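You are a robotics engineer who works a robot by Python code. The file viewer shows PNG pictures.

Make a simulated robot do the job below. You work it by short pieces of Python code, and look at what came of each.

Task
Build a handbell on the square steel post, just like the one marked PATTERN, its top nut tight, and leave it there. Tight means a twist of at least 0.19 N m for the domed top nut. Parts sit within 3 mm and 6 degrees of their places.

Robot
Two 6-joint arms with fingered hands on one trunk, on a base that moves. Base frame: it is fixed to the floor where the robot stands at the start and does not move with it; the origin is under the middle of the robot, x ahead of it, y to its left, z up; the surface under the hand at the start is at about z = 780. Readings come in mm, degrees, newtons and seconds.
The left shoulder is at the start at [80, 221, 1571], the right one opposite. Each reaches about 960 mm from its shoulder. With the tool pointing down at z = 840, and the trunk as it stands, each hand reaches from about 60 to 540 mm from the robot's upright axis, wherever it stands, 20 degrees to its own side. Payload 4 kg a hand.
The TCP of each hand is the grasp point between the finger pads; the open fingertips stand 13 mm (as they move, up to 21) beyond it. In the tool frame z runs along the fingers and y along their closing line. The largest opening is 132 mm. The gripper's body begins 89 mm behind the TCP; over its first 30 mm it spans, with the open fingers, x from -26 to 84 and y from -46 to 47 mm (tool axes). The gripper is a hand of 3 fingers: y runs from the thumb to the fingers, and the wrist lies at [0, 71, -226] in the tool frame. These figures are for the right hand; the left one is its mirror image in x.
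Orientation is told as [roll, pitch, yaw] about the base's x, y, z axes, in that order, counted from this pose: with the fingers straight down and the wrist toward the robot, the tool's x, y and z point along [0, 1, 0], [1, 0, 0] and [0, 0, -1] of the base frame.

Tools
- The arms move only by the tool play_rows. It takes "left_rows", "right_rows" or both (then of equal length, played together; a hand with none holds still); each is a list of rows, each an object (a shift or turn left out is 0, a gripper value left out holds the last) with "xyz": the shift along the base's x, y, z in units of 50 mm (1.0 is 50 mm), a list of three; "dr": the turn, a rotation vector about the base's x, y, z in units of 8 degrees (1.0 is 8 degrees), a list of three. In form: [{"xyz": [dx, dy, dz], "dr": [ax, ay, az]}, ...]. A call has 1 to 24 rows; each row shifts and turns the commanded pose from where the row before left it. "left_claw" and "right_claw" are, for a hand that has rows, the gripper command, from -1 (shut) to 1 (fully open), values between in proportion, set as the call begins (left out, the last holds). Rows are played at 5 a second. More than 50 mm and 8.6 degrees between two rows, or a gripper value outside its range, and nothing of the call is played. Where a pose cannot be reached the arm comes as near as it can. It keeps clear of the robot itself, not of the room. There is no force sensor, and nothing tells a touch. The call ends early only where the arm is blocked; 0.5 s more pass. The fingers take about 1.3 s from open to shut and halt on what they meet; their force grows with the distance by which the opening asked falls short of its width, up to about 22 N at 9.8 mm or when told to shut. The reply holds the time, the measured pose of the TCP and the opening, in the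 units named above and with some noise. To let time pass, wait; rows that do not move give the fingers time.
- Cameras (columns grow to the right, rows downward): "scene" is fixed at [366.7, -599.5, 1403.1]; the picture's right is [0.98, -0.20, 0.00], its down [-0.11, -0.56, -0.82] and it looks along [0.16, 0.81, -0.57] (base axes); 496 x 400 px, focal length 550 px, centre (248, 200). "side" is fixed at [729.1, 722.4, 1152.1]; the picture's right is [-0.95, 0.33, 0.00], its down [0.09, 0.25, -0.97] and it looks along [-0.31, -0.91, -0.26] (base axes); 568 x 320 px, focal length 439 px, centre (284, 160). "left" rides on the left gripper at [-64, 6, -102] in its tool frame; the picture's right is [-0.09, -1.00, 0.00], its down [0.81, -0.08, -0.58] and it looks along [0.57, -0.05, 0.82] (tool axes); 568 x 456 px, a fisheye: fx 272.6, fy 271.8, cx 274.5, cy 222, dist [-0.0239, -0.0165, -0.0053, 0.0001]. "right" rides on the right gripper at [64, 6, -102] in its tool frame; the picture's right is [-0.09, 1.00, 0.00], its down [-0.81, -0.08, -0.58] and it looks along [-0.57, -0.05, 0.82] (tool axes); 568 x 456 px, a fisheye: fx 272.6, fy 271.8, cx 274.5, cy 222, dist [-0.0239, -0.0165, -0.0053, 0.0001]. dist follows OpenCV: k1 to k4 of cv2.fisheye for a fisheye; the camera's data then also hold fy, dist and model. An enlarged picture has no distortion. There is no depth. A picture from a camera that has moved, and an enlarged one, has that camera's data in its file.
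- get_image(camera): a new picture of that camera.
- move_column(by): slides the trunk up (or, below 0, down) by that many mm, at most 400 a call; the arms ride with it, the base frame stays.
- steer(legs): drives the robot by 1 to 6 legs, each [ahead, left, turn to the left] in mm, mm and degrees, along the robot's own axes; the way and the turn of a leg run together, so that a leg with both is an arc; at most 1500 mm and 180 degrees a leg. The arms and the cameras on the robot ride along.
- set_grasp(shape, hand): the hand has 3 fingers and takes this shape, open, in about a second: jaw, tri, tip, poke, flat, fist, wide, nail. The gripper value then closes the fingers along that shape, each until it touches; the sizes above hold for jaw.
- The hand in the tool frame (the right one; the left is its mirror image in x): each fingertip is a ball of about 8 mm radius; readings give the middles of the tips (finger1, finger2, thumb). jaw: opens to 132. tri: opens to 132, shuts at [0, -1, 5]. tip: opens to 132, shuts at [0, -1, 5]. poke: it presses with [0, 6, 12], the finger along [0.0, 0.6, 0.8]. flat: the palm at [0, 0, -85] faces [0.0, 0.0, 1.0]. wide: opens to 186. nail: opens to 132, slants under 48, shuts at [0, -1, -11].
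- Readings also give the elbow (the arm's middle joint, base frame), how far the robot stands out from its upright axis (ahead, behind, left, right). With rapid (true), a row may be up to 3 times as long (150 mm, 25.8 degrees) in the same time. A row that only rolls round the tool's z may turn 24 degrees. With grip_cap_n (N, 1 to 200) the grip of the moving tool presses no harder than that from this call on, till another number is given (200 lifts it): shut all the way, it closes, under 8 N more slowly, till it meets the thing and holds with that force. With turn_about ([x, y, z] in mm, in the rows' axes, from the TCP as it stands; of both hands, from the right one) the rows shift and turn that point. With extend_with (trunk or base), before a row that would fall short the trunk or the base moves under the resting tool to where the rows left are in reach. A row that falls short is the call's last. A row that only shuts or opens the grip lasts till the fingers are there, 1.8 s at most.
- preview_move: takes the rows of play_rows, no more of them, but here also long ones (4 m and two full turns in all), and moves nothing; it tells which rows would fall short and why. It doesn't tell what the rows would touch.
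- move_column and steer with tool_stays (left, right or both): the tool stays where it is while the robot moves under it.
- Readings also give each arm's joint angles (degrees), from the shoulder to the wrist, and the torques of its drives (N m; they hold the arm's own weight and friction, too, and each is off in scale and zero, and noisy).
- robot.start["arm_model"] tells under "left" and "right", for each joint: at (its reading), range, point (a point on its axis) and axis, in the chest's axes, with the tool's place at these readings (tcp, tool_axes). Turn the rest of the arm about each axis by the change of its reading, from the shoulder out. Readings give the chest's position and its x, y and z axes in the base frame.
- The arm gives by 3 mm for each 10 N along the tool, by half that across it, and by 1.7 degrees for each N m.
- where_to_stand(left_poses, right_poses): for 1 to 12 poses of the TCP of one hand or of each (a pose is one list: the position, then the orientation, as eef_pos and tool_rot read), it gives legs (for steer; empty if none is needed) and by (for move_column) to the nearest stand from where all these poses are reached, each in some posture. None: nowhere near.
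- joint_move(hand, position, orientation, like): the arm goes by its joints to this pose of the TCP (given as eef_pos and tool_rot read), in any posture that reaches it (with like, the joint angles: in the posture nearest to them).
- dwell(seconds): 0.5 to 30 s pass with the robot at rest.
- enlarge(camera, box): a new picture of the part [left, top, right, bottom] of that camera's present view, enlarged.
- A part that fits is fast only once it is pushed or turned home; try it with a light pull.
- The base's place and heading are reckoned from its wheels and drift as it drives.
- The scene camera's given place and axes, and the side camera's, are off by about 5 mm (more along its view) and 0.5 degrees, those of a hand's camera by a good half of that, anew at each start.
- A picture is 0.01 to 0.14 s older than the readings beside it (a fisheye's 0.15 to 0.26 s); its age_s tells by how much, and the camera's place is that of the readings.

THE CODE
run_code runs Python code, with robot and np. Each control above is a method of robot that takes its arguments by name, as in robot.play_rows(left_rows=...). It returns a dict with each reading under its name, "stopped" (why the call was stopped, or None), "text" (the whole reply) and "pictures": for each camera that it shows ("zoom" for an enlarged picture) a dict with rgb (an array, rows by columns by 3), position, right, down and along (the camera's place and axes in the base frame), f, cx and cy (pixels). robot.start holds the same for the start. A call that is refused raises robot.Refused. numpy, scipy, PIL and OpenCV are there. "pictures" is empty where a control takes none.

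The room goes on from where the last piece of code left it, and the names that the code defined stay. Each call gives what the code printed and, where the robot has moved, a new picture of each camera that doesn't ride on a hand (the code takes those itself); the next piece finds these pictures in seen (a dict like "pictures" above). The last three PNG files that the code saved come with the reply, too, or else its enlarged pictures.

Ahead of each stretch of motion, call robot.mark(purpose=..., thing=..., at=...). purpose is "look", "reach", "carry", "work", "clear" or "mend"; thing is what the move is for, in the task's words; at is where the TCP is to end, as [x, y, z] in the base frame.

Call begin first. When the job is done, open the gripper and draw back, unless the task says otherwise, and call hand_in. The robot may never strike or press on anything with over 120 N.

Request:
begin()

```text
The code runs in /workdir/runs/start0.
time: 0.0
left_eef_pos: [729.4, 220.4, 1053.1]
left_tool_rot: [0.0, -28.5, 0.1]
left_finger_gap: 131.6
left_shape: jaw
left_fingertips: [[-12.3, 74.4, 4.6], [11.2, 74.0, 4.7], [-0.6, -75.3, 3.4]]
left_joint angles: [0.0, 36.5, 0.0, 59.1, 0.0, -106.8, 0.0]
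left_joint torques: [0.61, 19.52, -0.23, 6.58, 0.08, 0.04, 0.1]
left_elbow: [335.8, 220.4, 1290.1]
right_eef_pos: [667.8, -144.2, 1051.6]
right_tool_rot: [0.0, 0.2, 0.0]
right_finger_gap: 132.0
right_shape: jaw
right_fingertips: [[11.7, 74.0, 5.3], [-11.2, 74.3, 4.8], [0.5, -75.1, 3.9]]
right_joint angles: [-6.7, 57.2, 0.0, 18.9, 4.7, -115.6, 7.2]
right_joint torques: [-0.09, 34.37, -0.39, 5.37, 0.08, -0.7, 0.13]
right_elbow: [411.9, -180.2, 1402.9]
trunk travel left (down, up): [-824.0, 16.0]
robot x, y, heading: [1.6, 1.1, -0.1]
stands out: [807.0, 290.0, 293.0, 300.0]
chest position: [7.7, -0.7, 1571.7]
chest axes: [[1.0, 0.0, -0.0039], [0.0, 1.0, -0.0002], [0.0039, 0.0002, 1.0]]
at 0 s; pictures: scene, side
```

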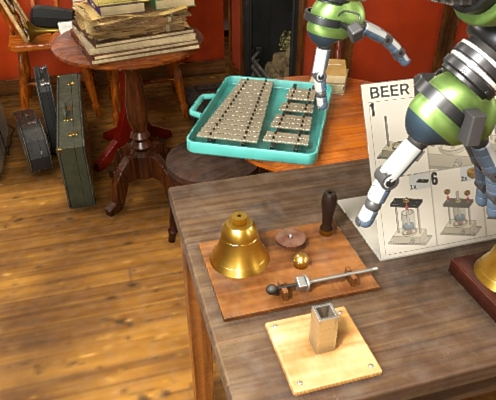

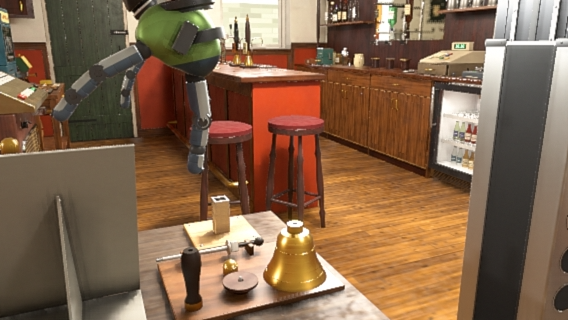

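```python
from PIL import Image
import json
print(robot.start.keys())
print(robot.start['arm_model'])
def save(p,name,s=1):
    im=Image.fromarray(p['rgb'])
    if s!=1: im=im.resize((int(im.width*s),int(im.height*s)),Image.LANCZOS)
    im.save(name)
L0=robot.get_image(camera='left'); R0=robot.get_image(camera='right')
print(L0['text'])
print({k:(v if k!='rgb' else v.shape) for k,v in L0['pictures']['left'].items()})
save(L0['pictures']['left'],'l.png',2); save(R0['pictures']['right'],'r.png',2)
z=robot.enlarge(camera='scene',box=[190,170,400,400]); 
print(z['text'])
save(z['pictures']['zoom'],'z.png')
```

```text
dict_keys(['stopped', 'text', 'time', 'left_eef_pos', 'left_tool_rot', 'left_finger_gap', 'left_shape', 'left_fingertips', 'left_joint angles', 'left_joint torques', 'left_elbow', 'right_eef_pos', 'right_tool_rot', 'right_finger_gap', 'right_shape', 'right_fingertips', 'right_joint angles', 'right_joint torques', 'right_elbow', 'trunk travel left (down, up)', 'robot x, y, heading', 'stands out', 'chest position', 'chest axes', 'pictures', 'arm_model'])
{'left': {'at': [0.0, 36.52, 0.0, 59.13, 0.0, -106.83, 0.0], 'range': [[-107.0, 107.0], [-66.0, 124.0], [0.0, 0.0], [2.0, 147.0], [-164.0, 164.0], [-115.0, 115.0], [-172.0, 172.0]], 'point': [[73.4, 220.5, 104.1], [73.9, 220.5, 0.5], [141.1, 220.5, -89.7], [328.6, 220.5, -277.3], [441.3, 220.5, -303.9], [672.7, 220.5, -280.1], [659.4, 220.6, -348.8]], 'axis': [[-0.0039, -0.0002, 1.0], [0.0, -1.0, -0.0002], [0.0, 0.0, 0.0], [0.0, -1.0, -0.0002], [-0.9948, 0.0, -0.1023], [0.0, -1.0, -0.0003], [0.1902, -0.0003, 0.9818]], 'slides': [False, False, False, False, False, False, False], 'tcp': [720.4, 220.6, -511.7], 'tool_axes': [[0.0001, 1.0, 0.0003], [0.8743, -0.0002, 0.4854], [0.4854, 0.0002, -0.8743]]}, 'right': {'at':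 [-6.67, 57.15, 0.0, 18.86, 4.74, -115.63, 7.18], 'range': [[-107.0, 107.0], [-66.0, 124.0], [0.0, 0.0], [2.0, 147.0], [-164.0, 164.0], [-115.0, 115.0], [-172.0, 172.0]], 'point': [[73.4, -221.2, 104.0], [73.9, -221.2, 0.4], [168.0, -210.2, -60.3], [407.9, -182.1, -169.8], [504.5, -170.9, -232.7], [728.8, -144.6, -288.0], [684.2, -144.6, -341.9]], 'axis': [[0.0039, 0.0002, -1.0], [0.1162, -0.9932, 0.0002], [0.0, 0.0, 0.0], [0.1162, -0.9932, 0.0002], [0.9647, 0.1128, -0.2379], [0.0963, -0.9921, -0.08], [-0.6382, 0.0001, -0.7699]], 'slides': [False, False, False, False, False, False, False], 'tcp': [659.5, -144.6, -514.1], 'tool_axes': [[0.0, 1.0, 0.0001], [1.0, 0.0, 0.006], [0.006, 0.0001, -1.0]]}}
taken
{'position': array([ 683.9,  157.4, 1145.5]), 'right': array([-0.8753, -0.0935, -0.4745]), 'down': array([-0.3411,  0.815 ,  0.4686]), 'along': array([ 0.3428,  0.572 , -0.7452]), 'f': 272.6, 'cx': 274.5, 'cy': 222.0, 'fy': 271.8, 'dist': array([-0.0239, -0.0165, -0.0053,  0.0001]), 'model': 'fisheye', 'age_s': 0.23, 'rgb': (456, 568, 3)}
1.74 times; it has an f, cx and cy of its own
at 0 s; pictures: l.png, r.png, z.png
```

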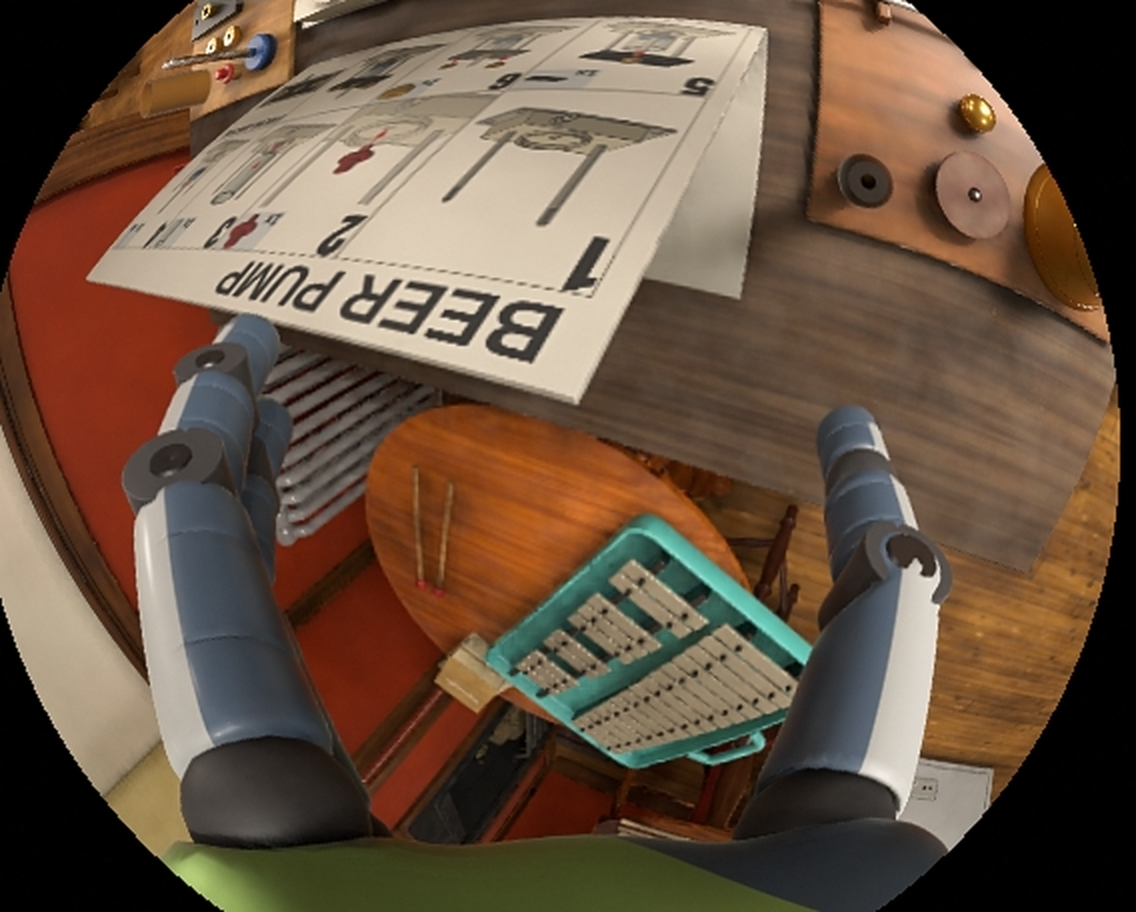

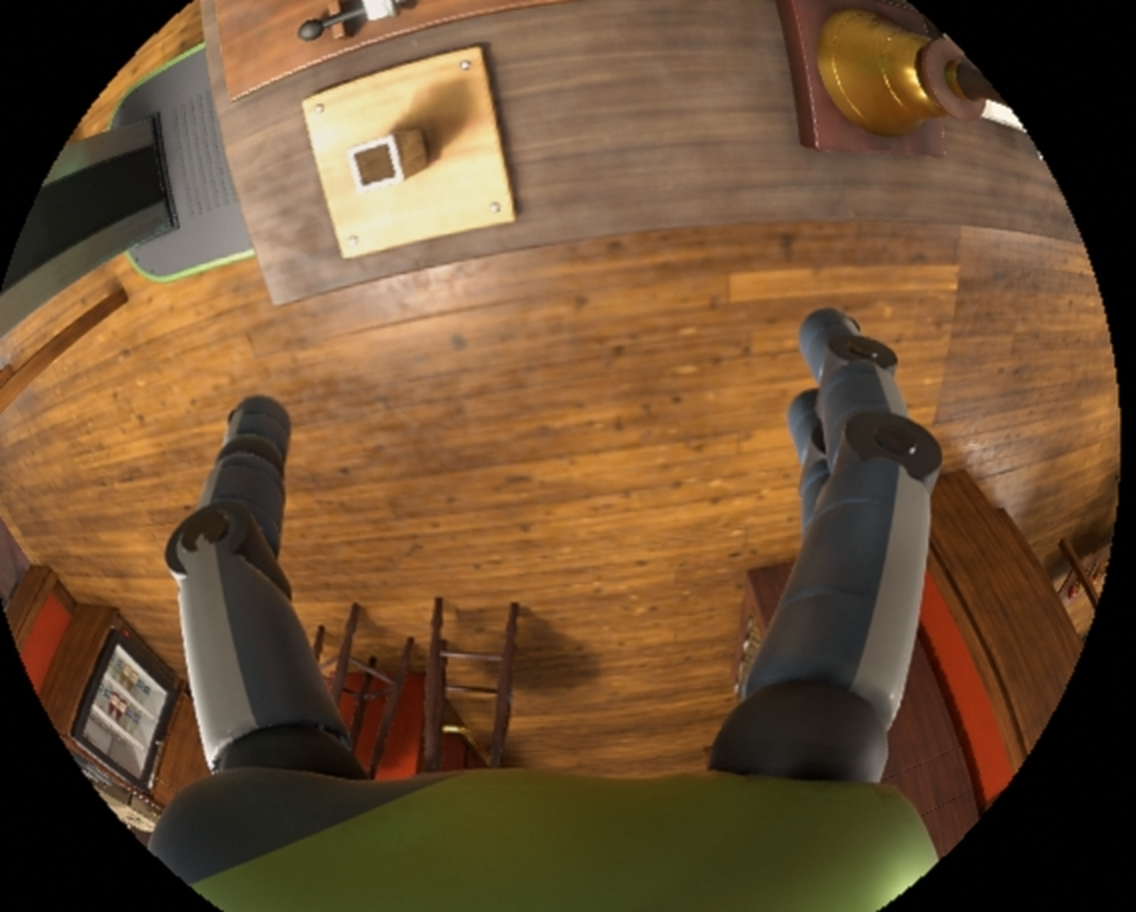

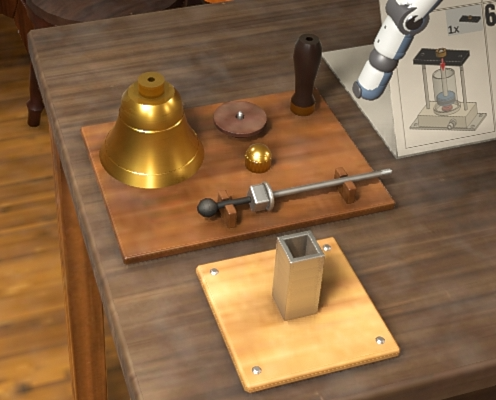

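```python
def zoom(cam,box,name=None,s=1):
    z=robot.enlarge(camera=cam,box=box); p=z['pictures']['zoom']
    if name: save(p,name,s)
    return p
a=zoom('scene',[255,255,385,310],'a.png',2)
b=zoom('side',[140,230,290,320],'b.png',2)
c=zoom('right',[380,0,540,100],'c.png',2)
print(a['rgb'].shape,b['rgb'].shape,c['rgb'].shape)
```

```text
(400, 496, 3) (320, 568, 3) (568, 568, 3)
at 0 s; pictures: a.png, b.png, c.png
```

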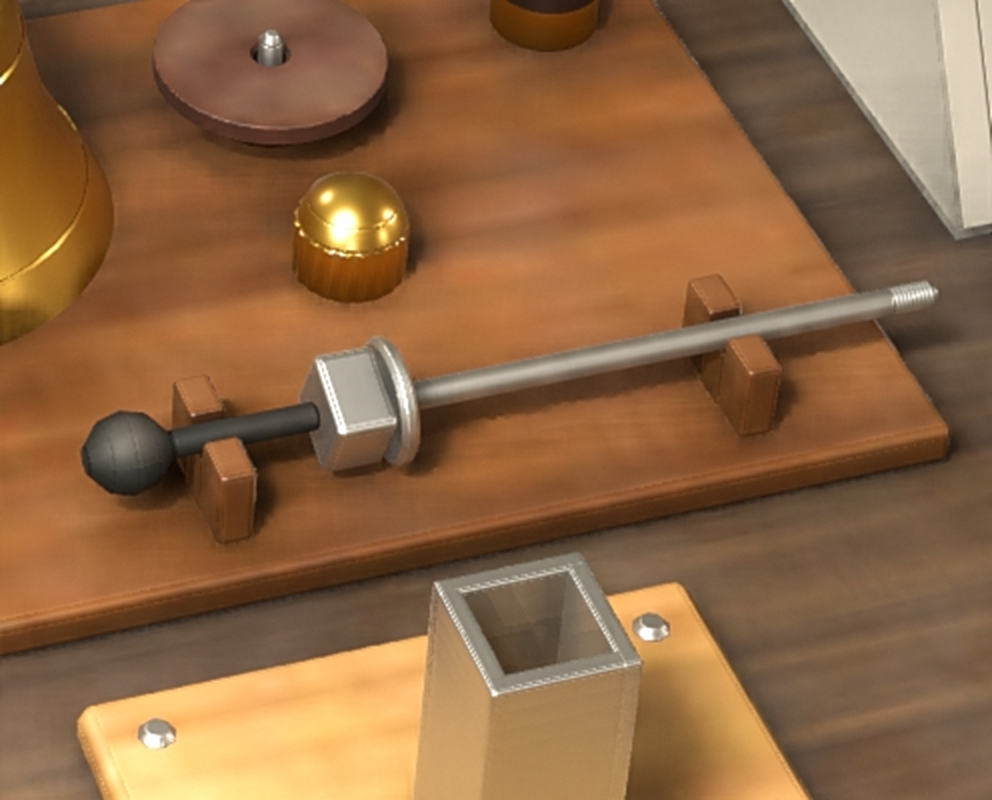

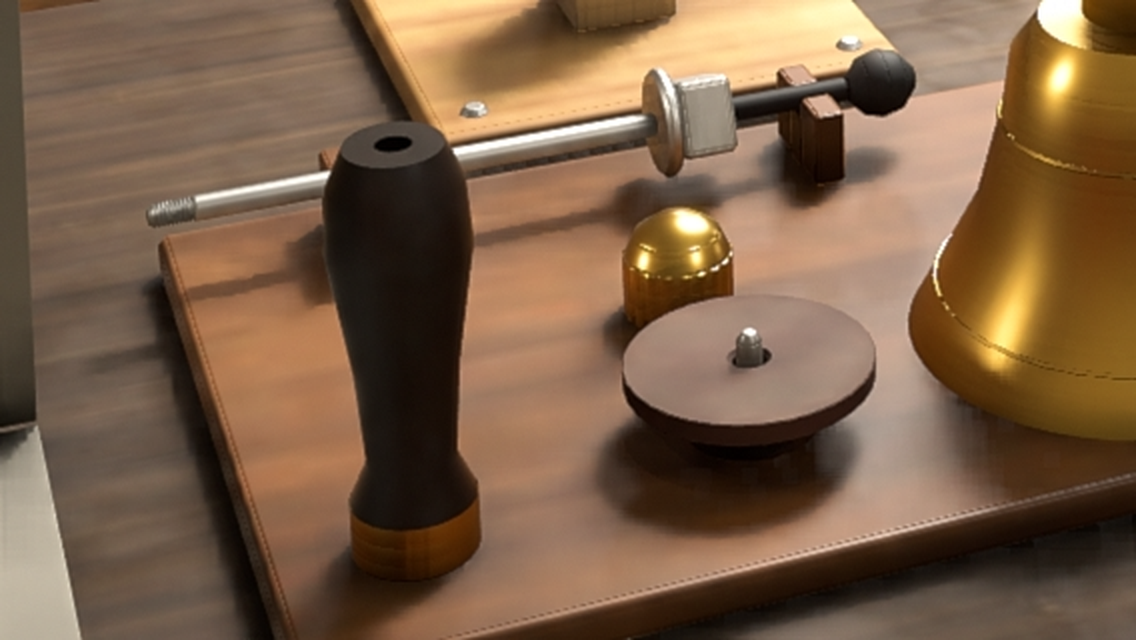

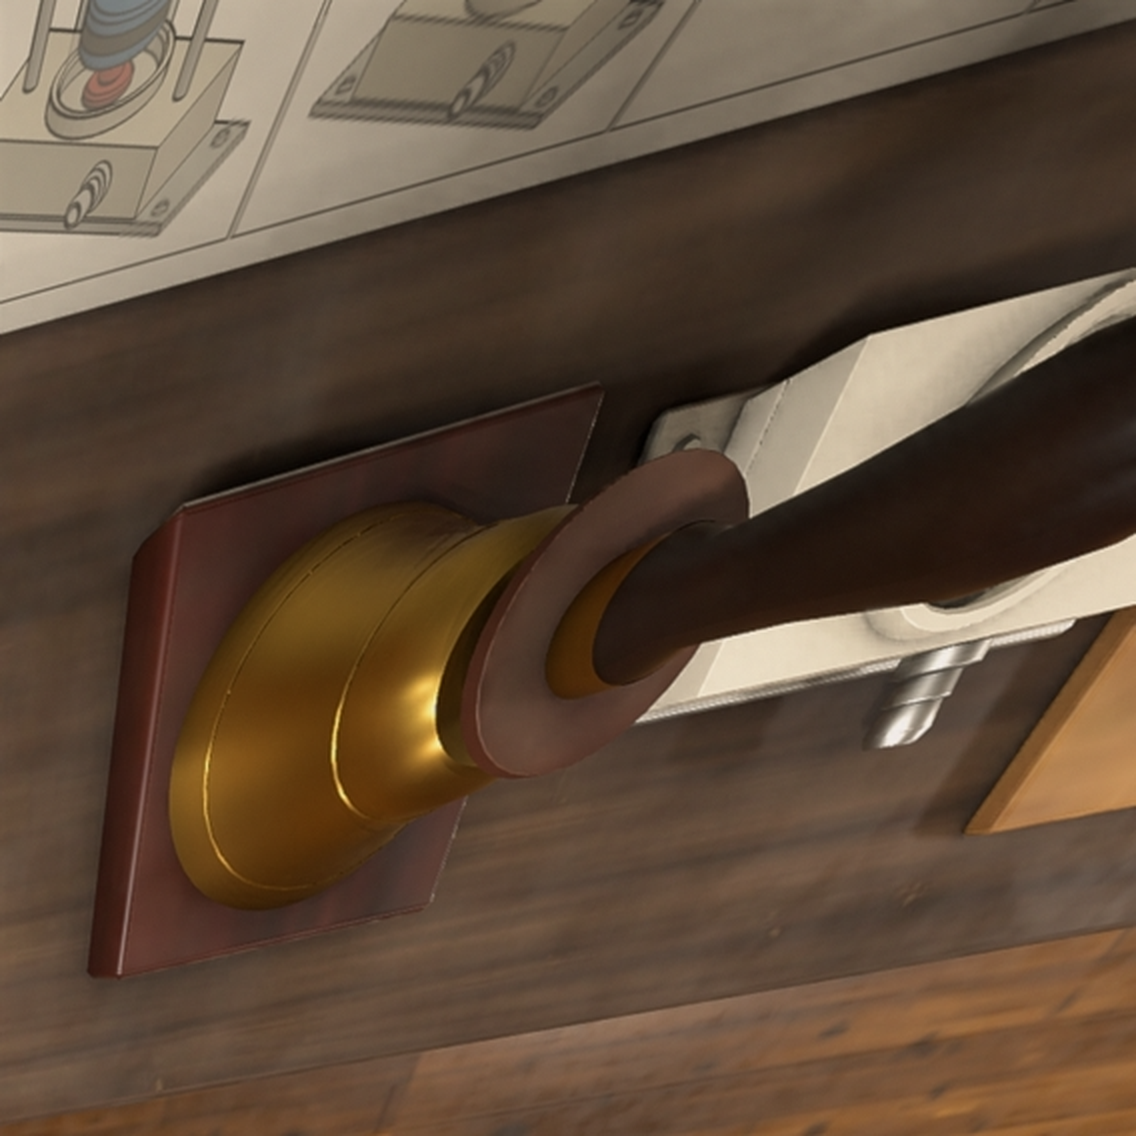

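```python
a=zoom('right',[440,0,568,130],'a.png',1.5)
b=zoom('scene',[200,195,290,285],'b.png',2)
c=zoom('side',[0,100,110,170],'c.png',2)
```

```text
at 0 s; pictures: a.png, b.png, c.png
```

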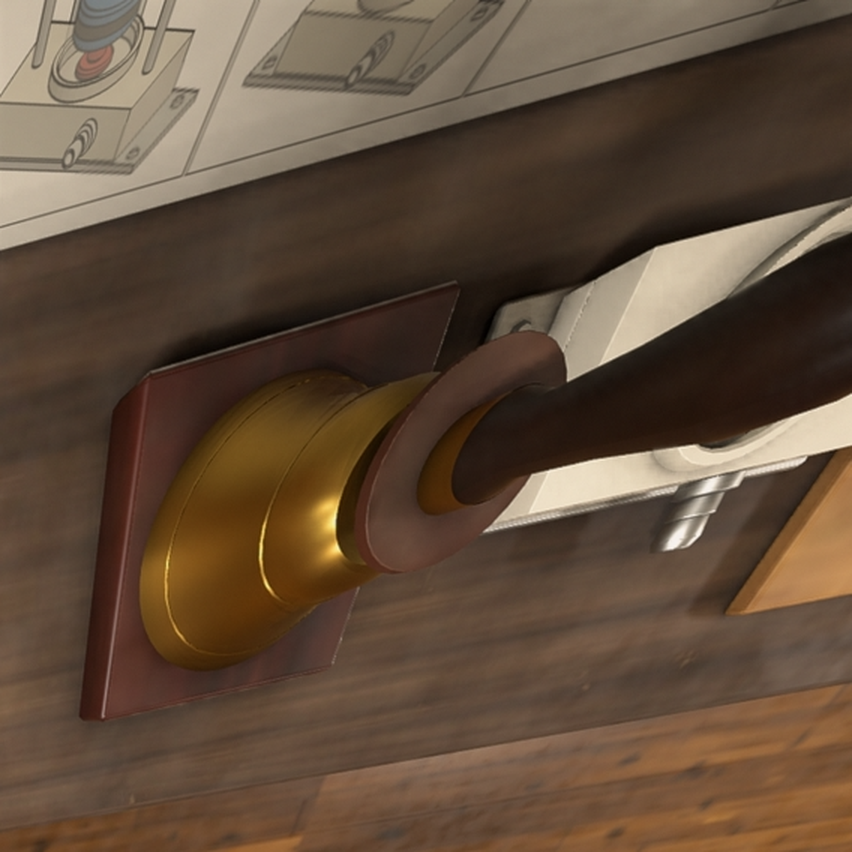

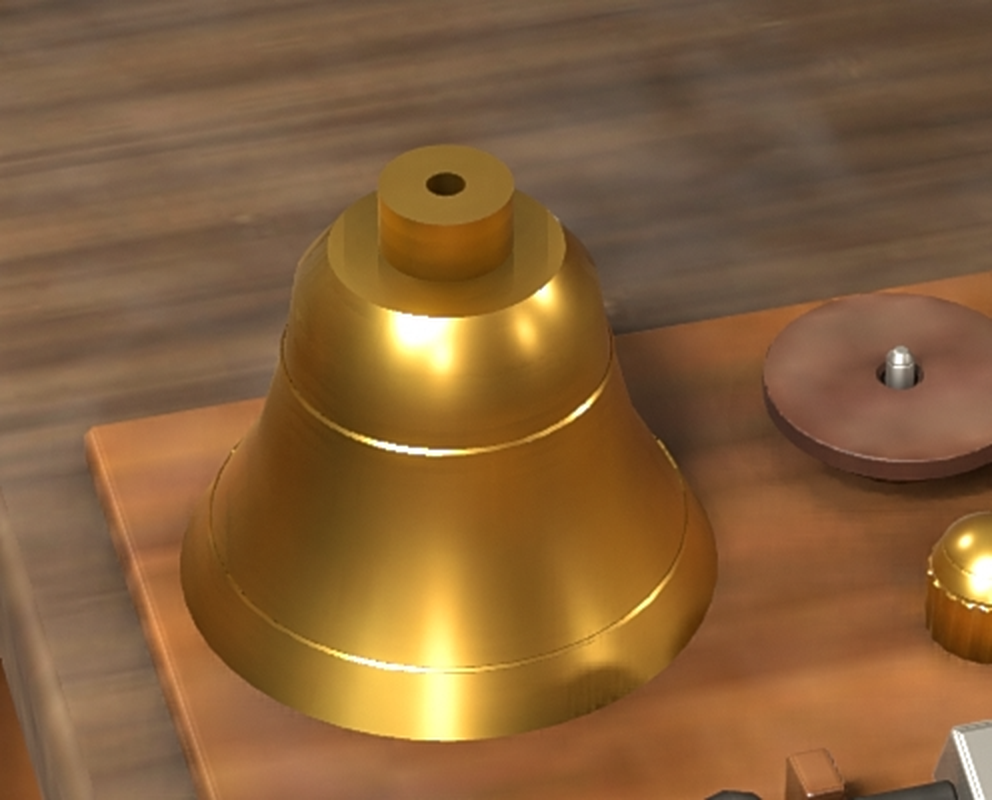

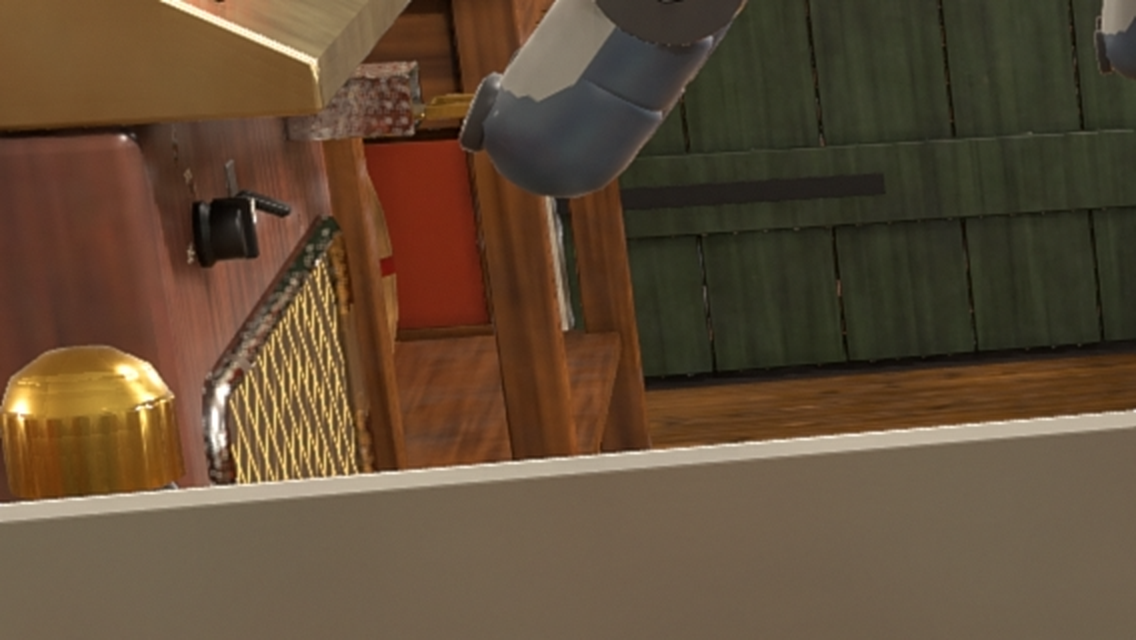

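```python
a=zoom('right',[145,15,265,135],'a.png',1.7)
b=zoom('scene',[285,290,375,362],'b.png',2)
c=zoom('side',[180,185,280,255],'c.png',2)
```

```text
at 0 s; pictures: a.png, b.png, c.png
```

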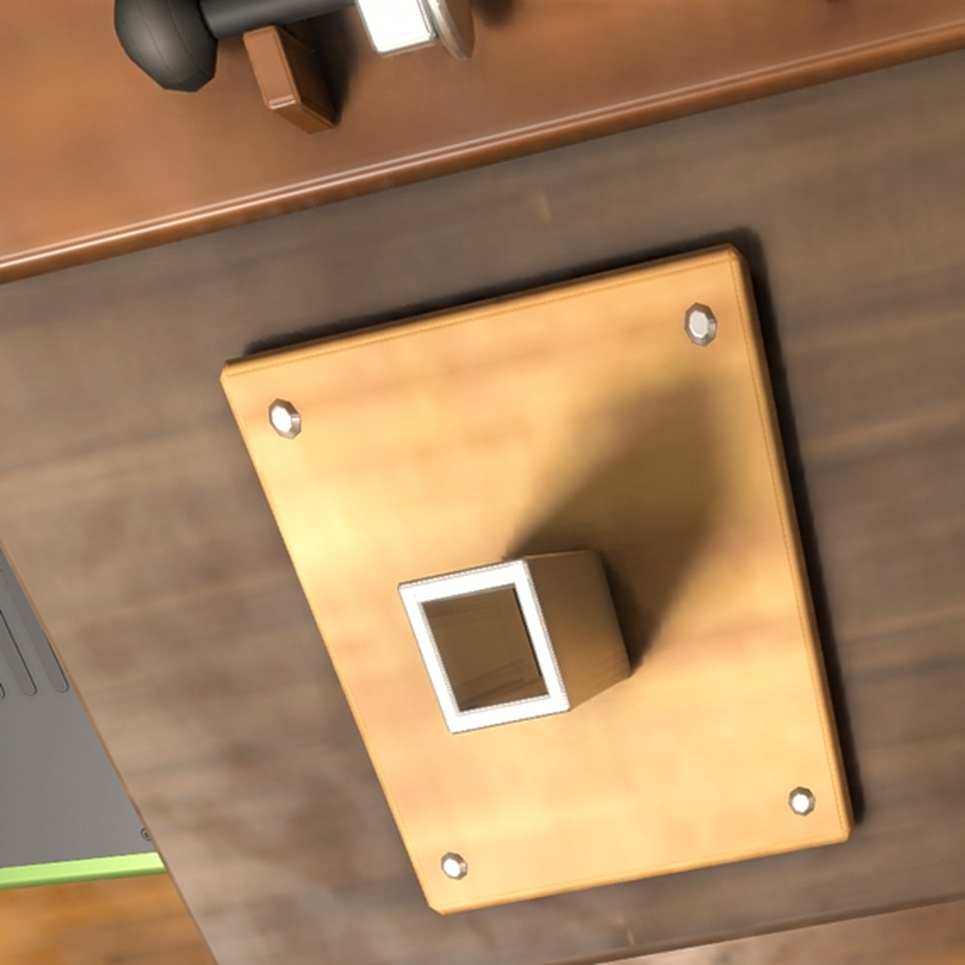

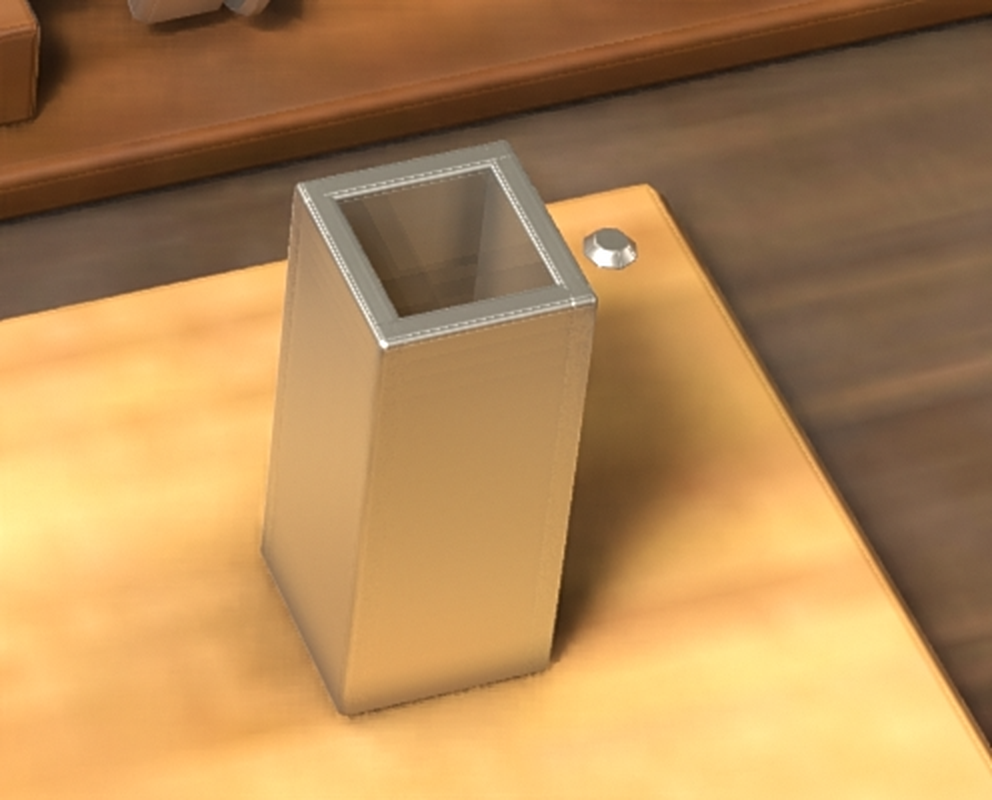

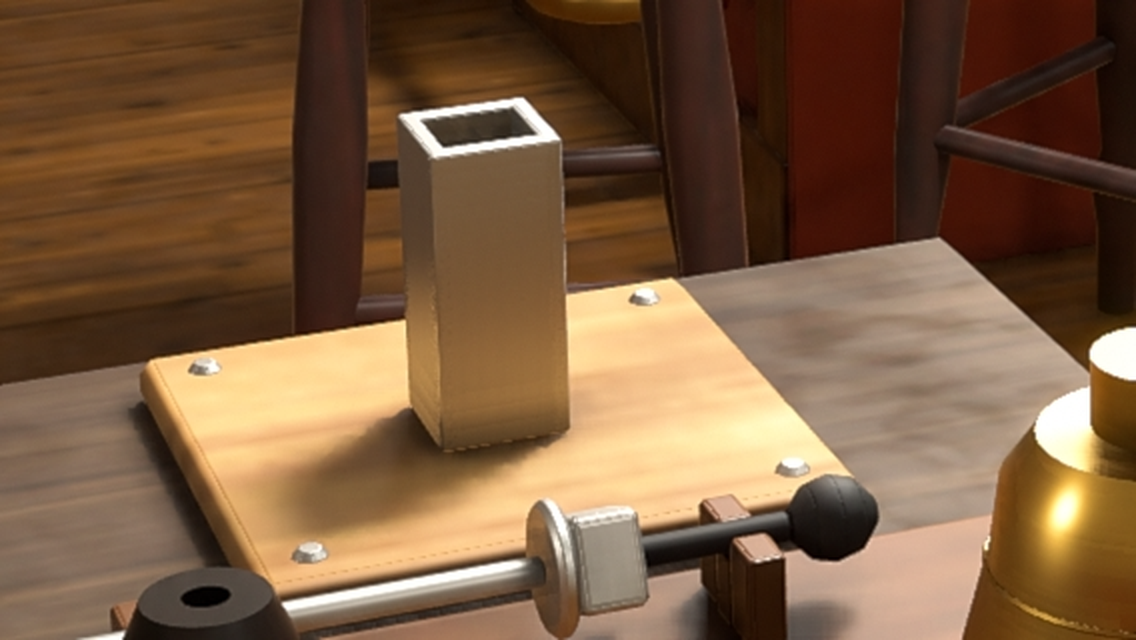

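```python
import cv2
from scipy.spatial.transform import Rotation as Rot
from scipy.optimize import least_squares
np.set_printoptions(precision=2,suppress=True,linewidth=160)
def Rc(p): return np.array([p['right'],p['down'],p['along']])
def ray(p,u,v):
    fy=p.get('fy',p['f'])
    x=(u-p['cx'])/p['f']; y=(v-p['cy'])/fy
    if p.get('model')=='fisheye':
        td=np.hypot(x,y); k=p['dist']; t=td
        for _ in range(30):
            t=td/(1+k[0]*t**2+k[1]*t**4+k[2]*t**6+k[3]*t**8)
        d=np.array([np.sin(t)*x/td,np.sin(t)*y/td,np.cos(t)])
    else: d=np.array([x,y,1.])
    d=Rc(p).T@d
    return np.array(p['position'],float),d/np.linalg.norm(d)
def proj(p,X):
    X=np.atleast_2d(X); c=(X-p['position'])@Rc(p).T
    fy=p.get('fy',p['f'])
    if p.get('model')=='fisheye':
        r=np.hypot(c[:,0],c[:,1]); t=np.arctan2(r,c[:,2]); k=p['dist']
        td=t*(1+k[0]*t**2+k[1]*t**4+k[2]*t**6+k[3]*t**8)
        return np.c_[p['cx']+p['f']*td*c[:,0]/r,p['cy']+fy*td*c[:,1]/r]
    return np.c_[p['cx']+p['f']*c[:,0]/c[:,2],p['cy']+fy*c[:,1]/c[:,2]]
def tri(rays):
    A=np.zeros((3,3));b=np.zeros(3)
    for o,d in rays:
        M=np.eye(3)-np.outer(d,d);A+=M;b+=M@o
    X=np.linalg.solve(A,b)
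    return X,np.array([np.linalg.norm(np.cross(X-o,d)) for o,d in rays])
def onz(r,z):
    o,d=r; return o+d*(z-o[2])/d[2]
def rs(p,u,v,s): return ray(p,(u+0.5)/s-0.5,(v+0.5)/s-0.5)
Pr,Ps,Pd=a,b,c
for p in (Pr,Ps,Pd): print({k:v for k,v in p.items() if k!='rgb'})
# post corners: (-x,+y),(+x,+y),(+x,-y),(-x,-y)
cr=[(398,584),(526,559),(569,710),(451,734)]
cs=[(297,184),(507,141),(598,301),(384,349)]
cd=[(561,140),(433,158),(398,114),(523,97)]
for i in range(4):
    print(tri([rs(Pr,*cr[i],1.7),rs(Ps,*cs[i],2),rs(Pd,*cd[i],2)]), tri([rs(Ps,*cs[i],2),rs(Pd,*cd[i],2)]))
sr=[(285,417),(701,324),(802,801),(454,865)]
sd=[(792,464),(309,550),(204,364),(645,295)]
for i in range(4):
    print(tri([rs(Pr,*sr[i],1.7),rs(Pd,*sd[i],2)]))
```

```text
{'position': array([ 674.7,  -79.5, 1153.4]), 'right': array([ 1.  , -0.09, -0.  ]), 'down': array([-0.07, -0.82,  0.57]), 'along': array([-0.05, -0.57, -0.82]), 'f': 702.3, 'cx': 546.5, 'cy': 801.3, 'age_s': 0.192}
{'position': array([ 366.7, -599.5, 1403.1]), 'right': array([ 0.98, -0.2 ,  0.  ]), 'down': array([-0.11, -0.56, -0.82]), 'along': array([ 0.16,  0.81, -0.57]), 'f': 3028.3, 'cx': -203.9, 'cy': -494.4, 'age_s': 0.081}
{'position': array([ 729.1,  722.4, 1152.1]), 'right': array([-0.95,  0.33,  0.  ]), 'down': array([ 0.09,  0.25, -0.97]), 'along': array([-0.31, -0.91, -0.26]), 'f': 2008.5, 'cx': 530.9, 'cy': -114.3, 'age_s': 0.102}
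(array([562.28, -82.08, 848.07]), array([3.64, 3.2 , 4.07])) (array([562.64, -86.01, 847.93]), array([2.68, 2.68]))
(array([590.61, -80.09, 847.95]), array([3.4 , 3.1 , 3.93])) (array([590.95, -83.83, 847.89]), array([2.64, 2.64]))
(array([ 592.7 , -108.7 ,  848.23]), array([3.71, 3.03, 4.28])) (array([ 593.29, -112.36,  848.25]), array([2.79, 2.79]))
(array([ 564.52, -111.04,  848.2 ]), array([3.71, 3.08, 4.2 ])) (array([ 564.99, -114.86,  848.21]), array([2.72, 2.72]))
(array([523.96, -43.86, 785.9 ]), array([2.57, 2.57]))
(array([627.55, -36.21, 785.31]), array([2.81, 2.81]))
(array([ 635.34, -139.87,  784.59]), array([2.83, 2.83]))
(array([ 531.64, -147.3 ,  785.07]), array([2.61, 2.61]))
at 0 s; pictures: none, as the robot has not moved
```

```python
S1=zoom('scene',[260,258,330,314],'a.png',2)
D1=zoom('side',[205,228,275,268],'b.png',2)
R1=zoom('right',[140,0,220,50],'c.png',2)
for p in (S1,D1,R1): print({k:v for k,v in p.items() if k!='rgb'},p['rgb'].shape)
```

```text
{'position': array([ 366.7, -599.5, 1403.1]), 'right': array([ 0.98, -0.2 ,  0.  ]), 'down': array([-0.11, -0.56, -0.82]), 'along': array([ 0.16,  0.81, -0.57]), 'f': 3893.6, 'cx': -85.0, 'cy': -409.4, 'age_s': 0.081} (400, 496, 3)
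{'position': array([ 729.1,  722.4, 1152.1]), 'right': array([-0.95,  0.33,  0.  ]), 'down': array([ 0.09,  0.25, -0.97]), 'along': array([-0.31, -0.91, -0.26]), 'f': 3514.9, 'cx': 636.0, 'cy': -544.0, 'age_s': 0.102} (320, 568, 3)
{'position': array([ 674.7,  -79.5, 1153.4]), 'right': array([ 1.  , -0.09, -0.  ]), 'down': array([-0.07, -0.82,  0.57]), 'along': array([-0.05, -0.57, -0.82]), 'f': 994.1, 'cx': 803.4, 'cy': 1324.2, 'age_s': 0.192} (568, 568, 3)
at 0 s; pictures: a.png, b.png, c.png
```

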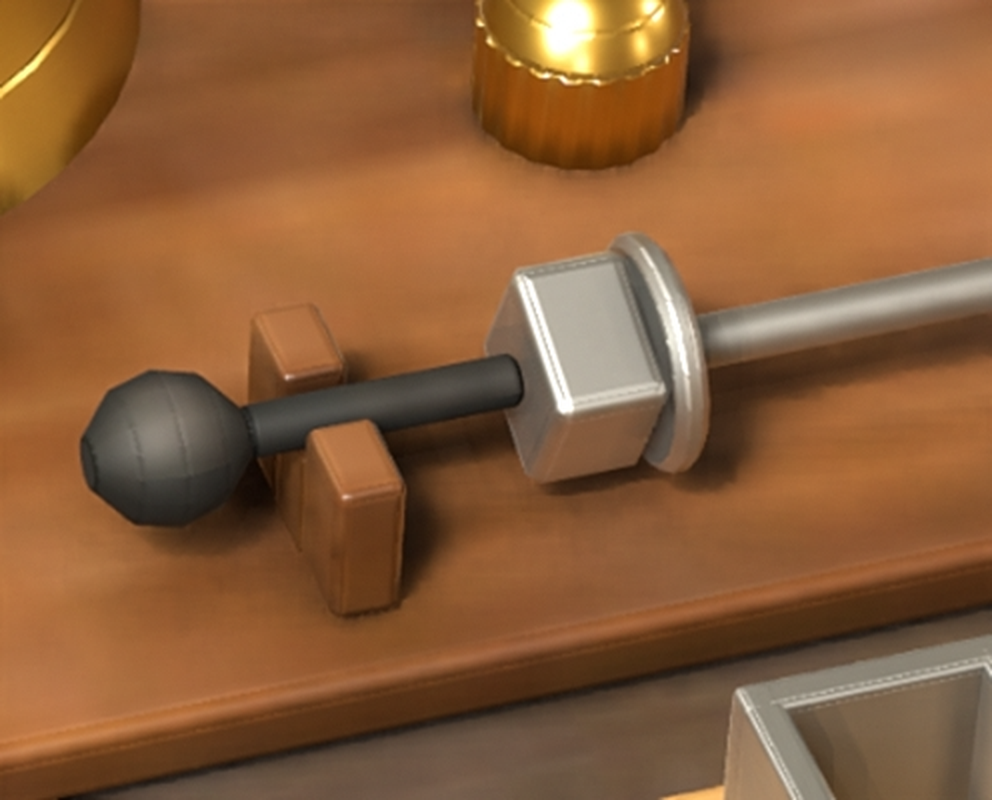

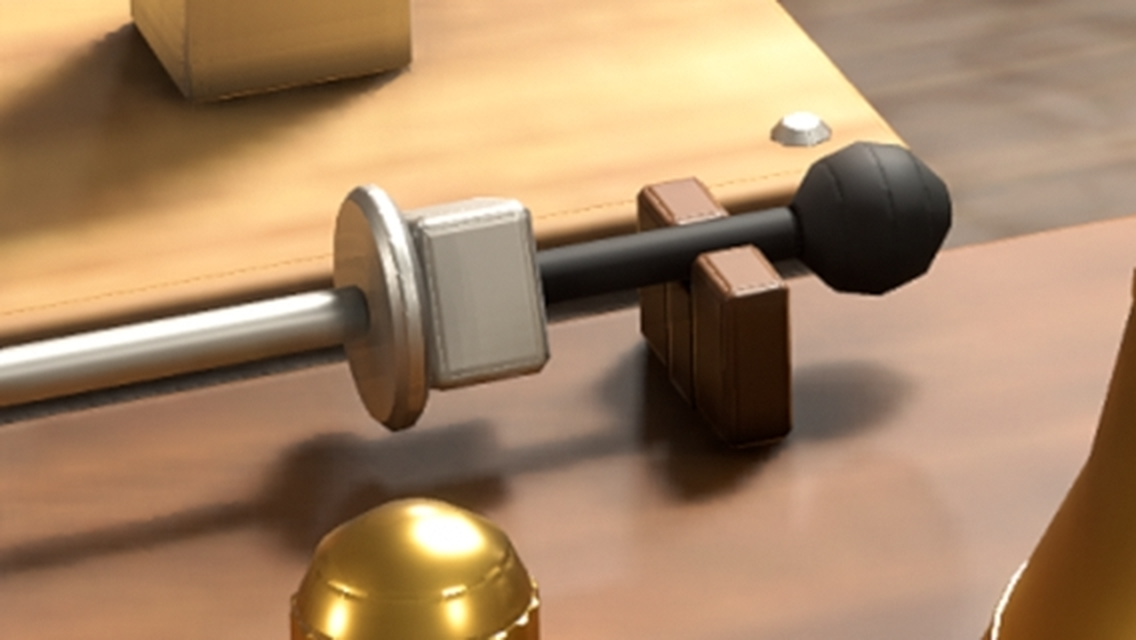

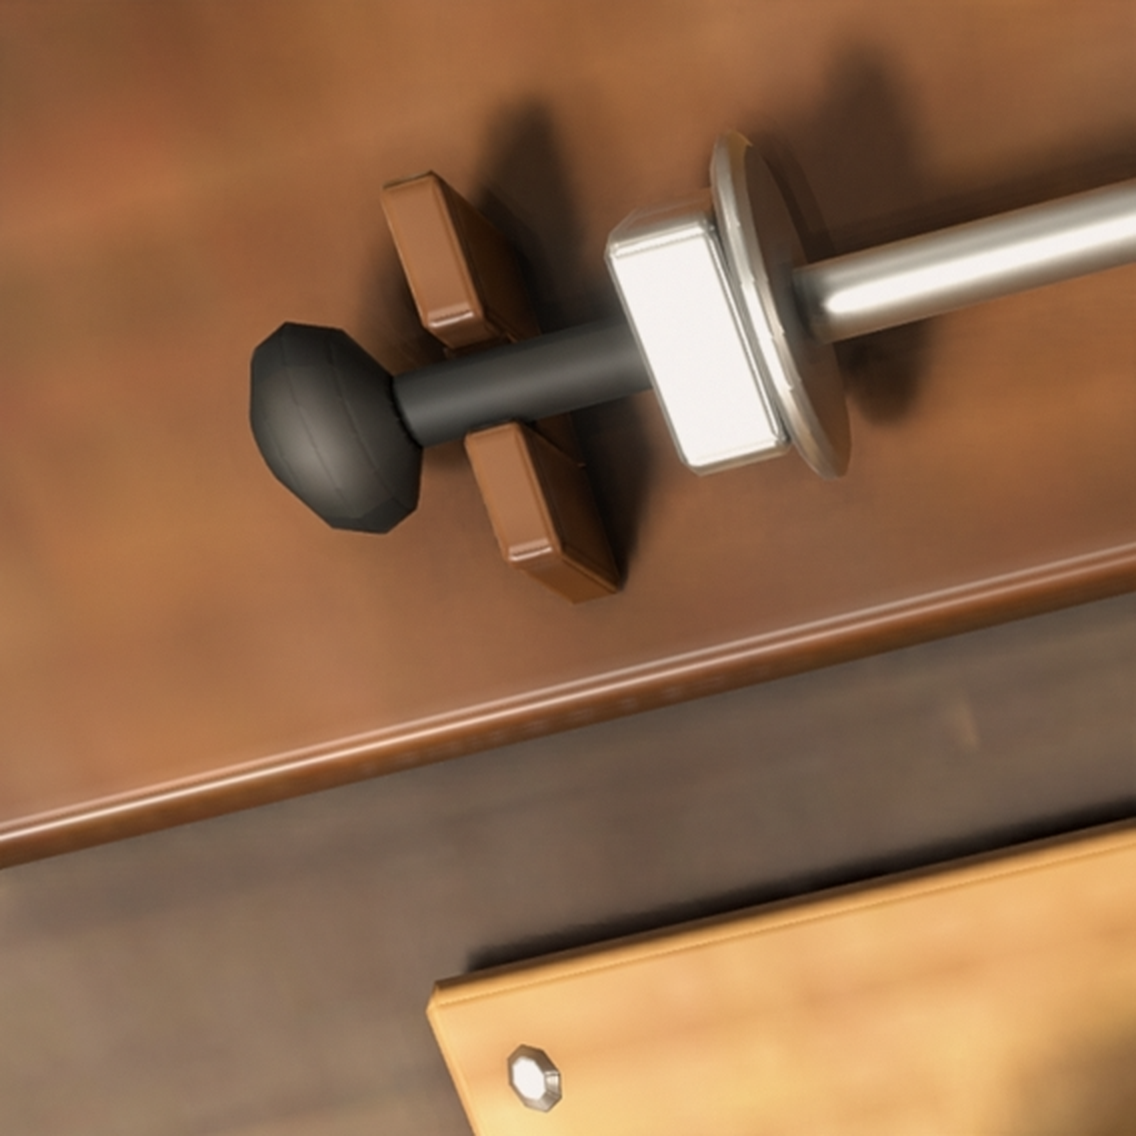

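```python
L2=zoom('left',[400,0,560,160],'a.png',2)
S2=zoom('scene',[195,180,390,330],'b.png',2.4)
D2=zoom('side',[150,210,350,320],'c.png',2.2)
for p in (L2,S2,D2): print({k:v for k,v in p.items() if k!='rgb'},p['rgb'].shape)
```

```text
{'position': array([ 683.9,  157.4, 1145.5]), 'right': array([-0.88, -0.09, -0.47]), 'down': array([-0.34,  0.81,  0.47]), 'along': array([ 0.34,  0.57, -0.75]), 'f': 300.2, 'cx': -76.0, 'cy': 643.7, 'age_s': 0.23} (568, 568, 3)
{'position': array([ 366.7, -599.5, 1403.1]), 'right': array([ 0.98, -0.2 ,  0.  ]), 'down': array([-0.11, -0.56, -0.82]), 'along': array([ 0.16,  0.81, -0.57]), 'f': 1397.7, 'cx': 134.8, 'cy': 60.1, 'age_s': 0.081} (400, 496, 3)
{'position': array([ 729.1,  722.4, 1152.1]), 'right': array([-0.95,  0.33,  0.  ]), 'down': array([ 0.09,  0.25, -0.97]), 'along': array([-0.31, -0.91, -0.26]), 'f': 1247.8, 'cx': 380.6, 'cy': -134.4, 'age_s': 0.102} (320, 568, 3)
at 0 s; pictures: a.png, b.png, c.png
```

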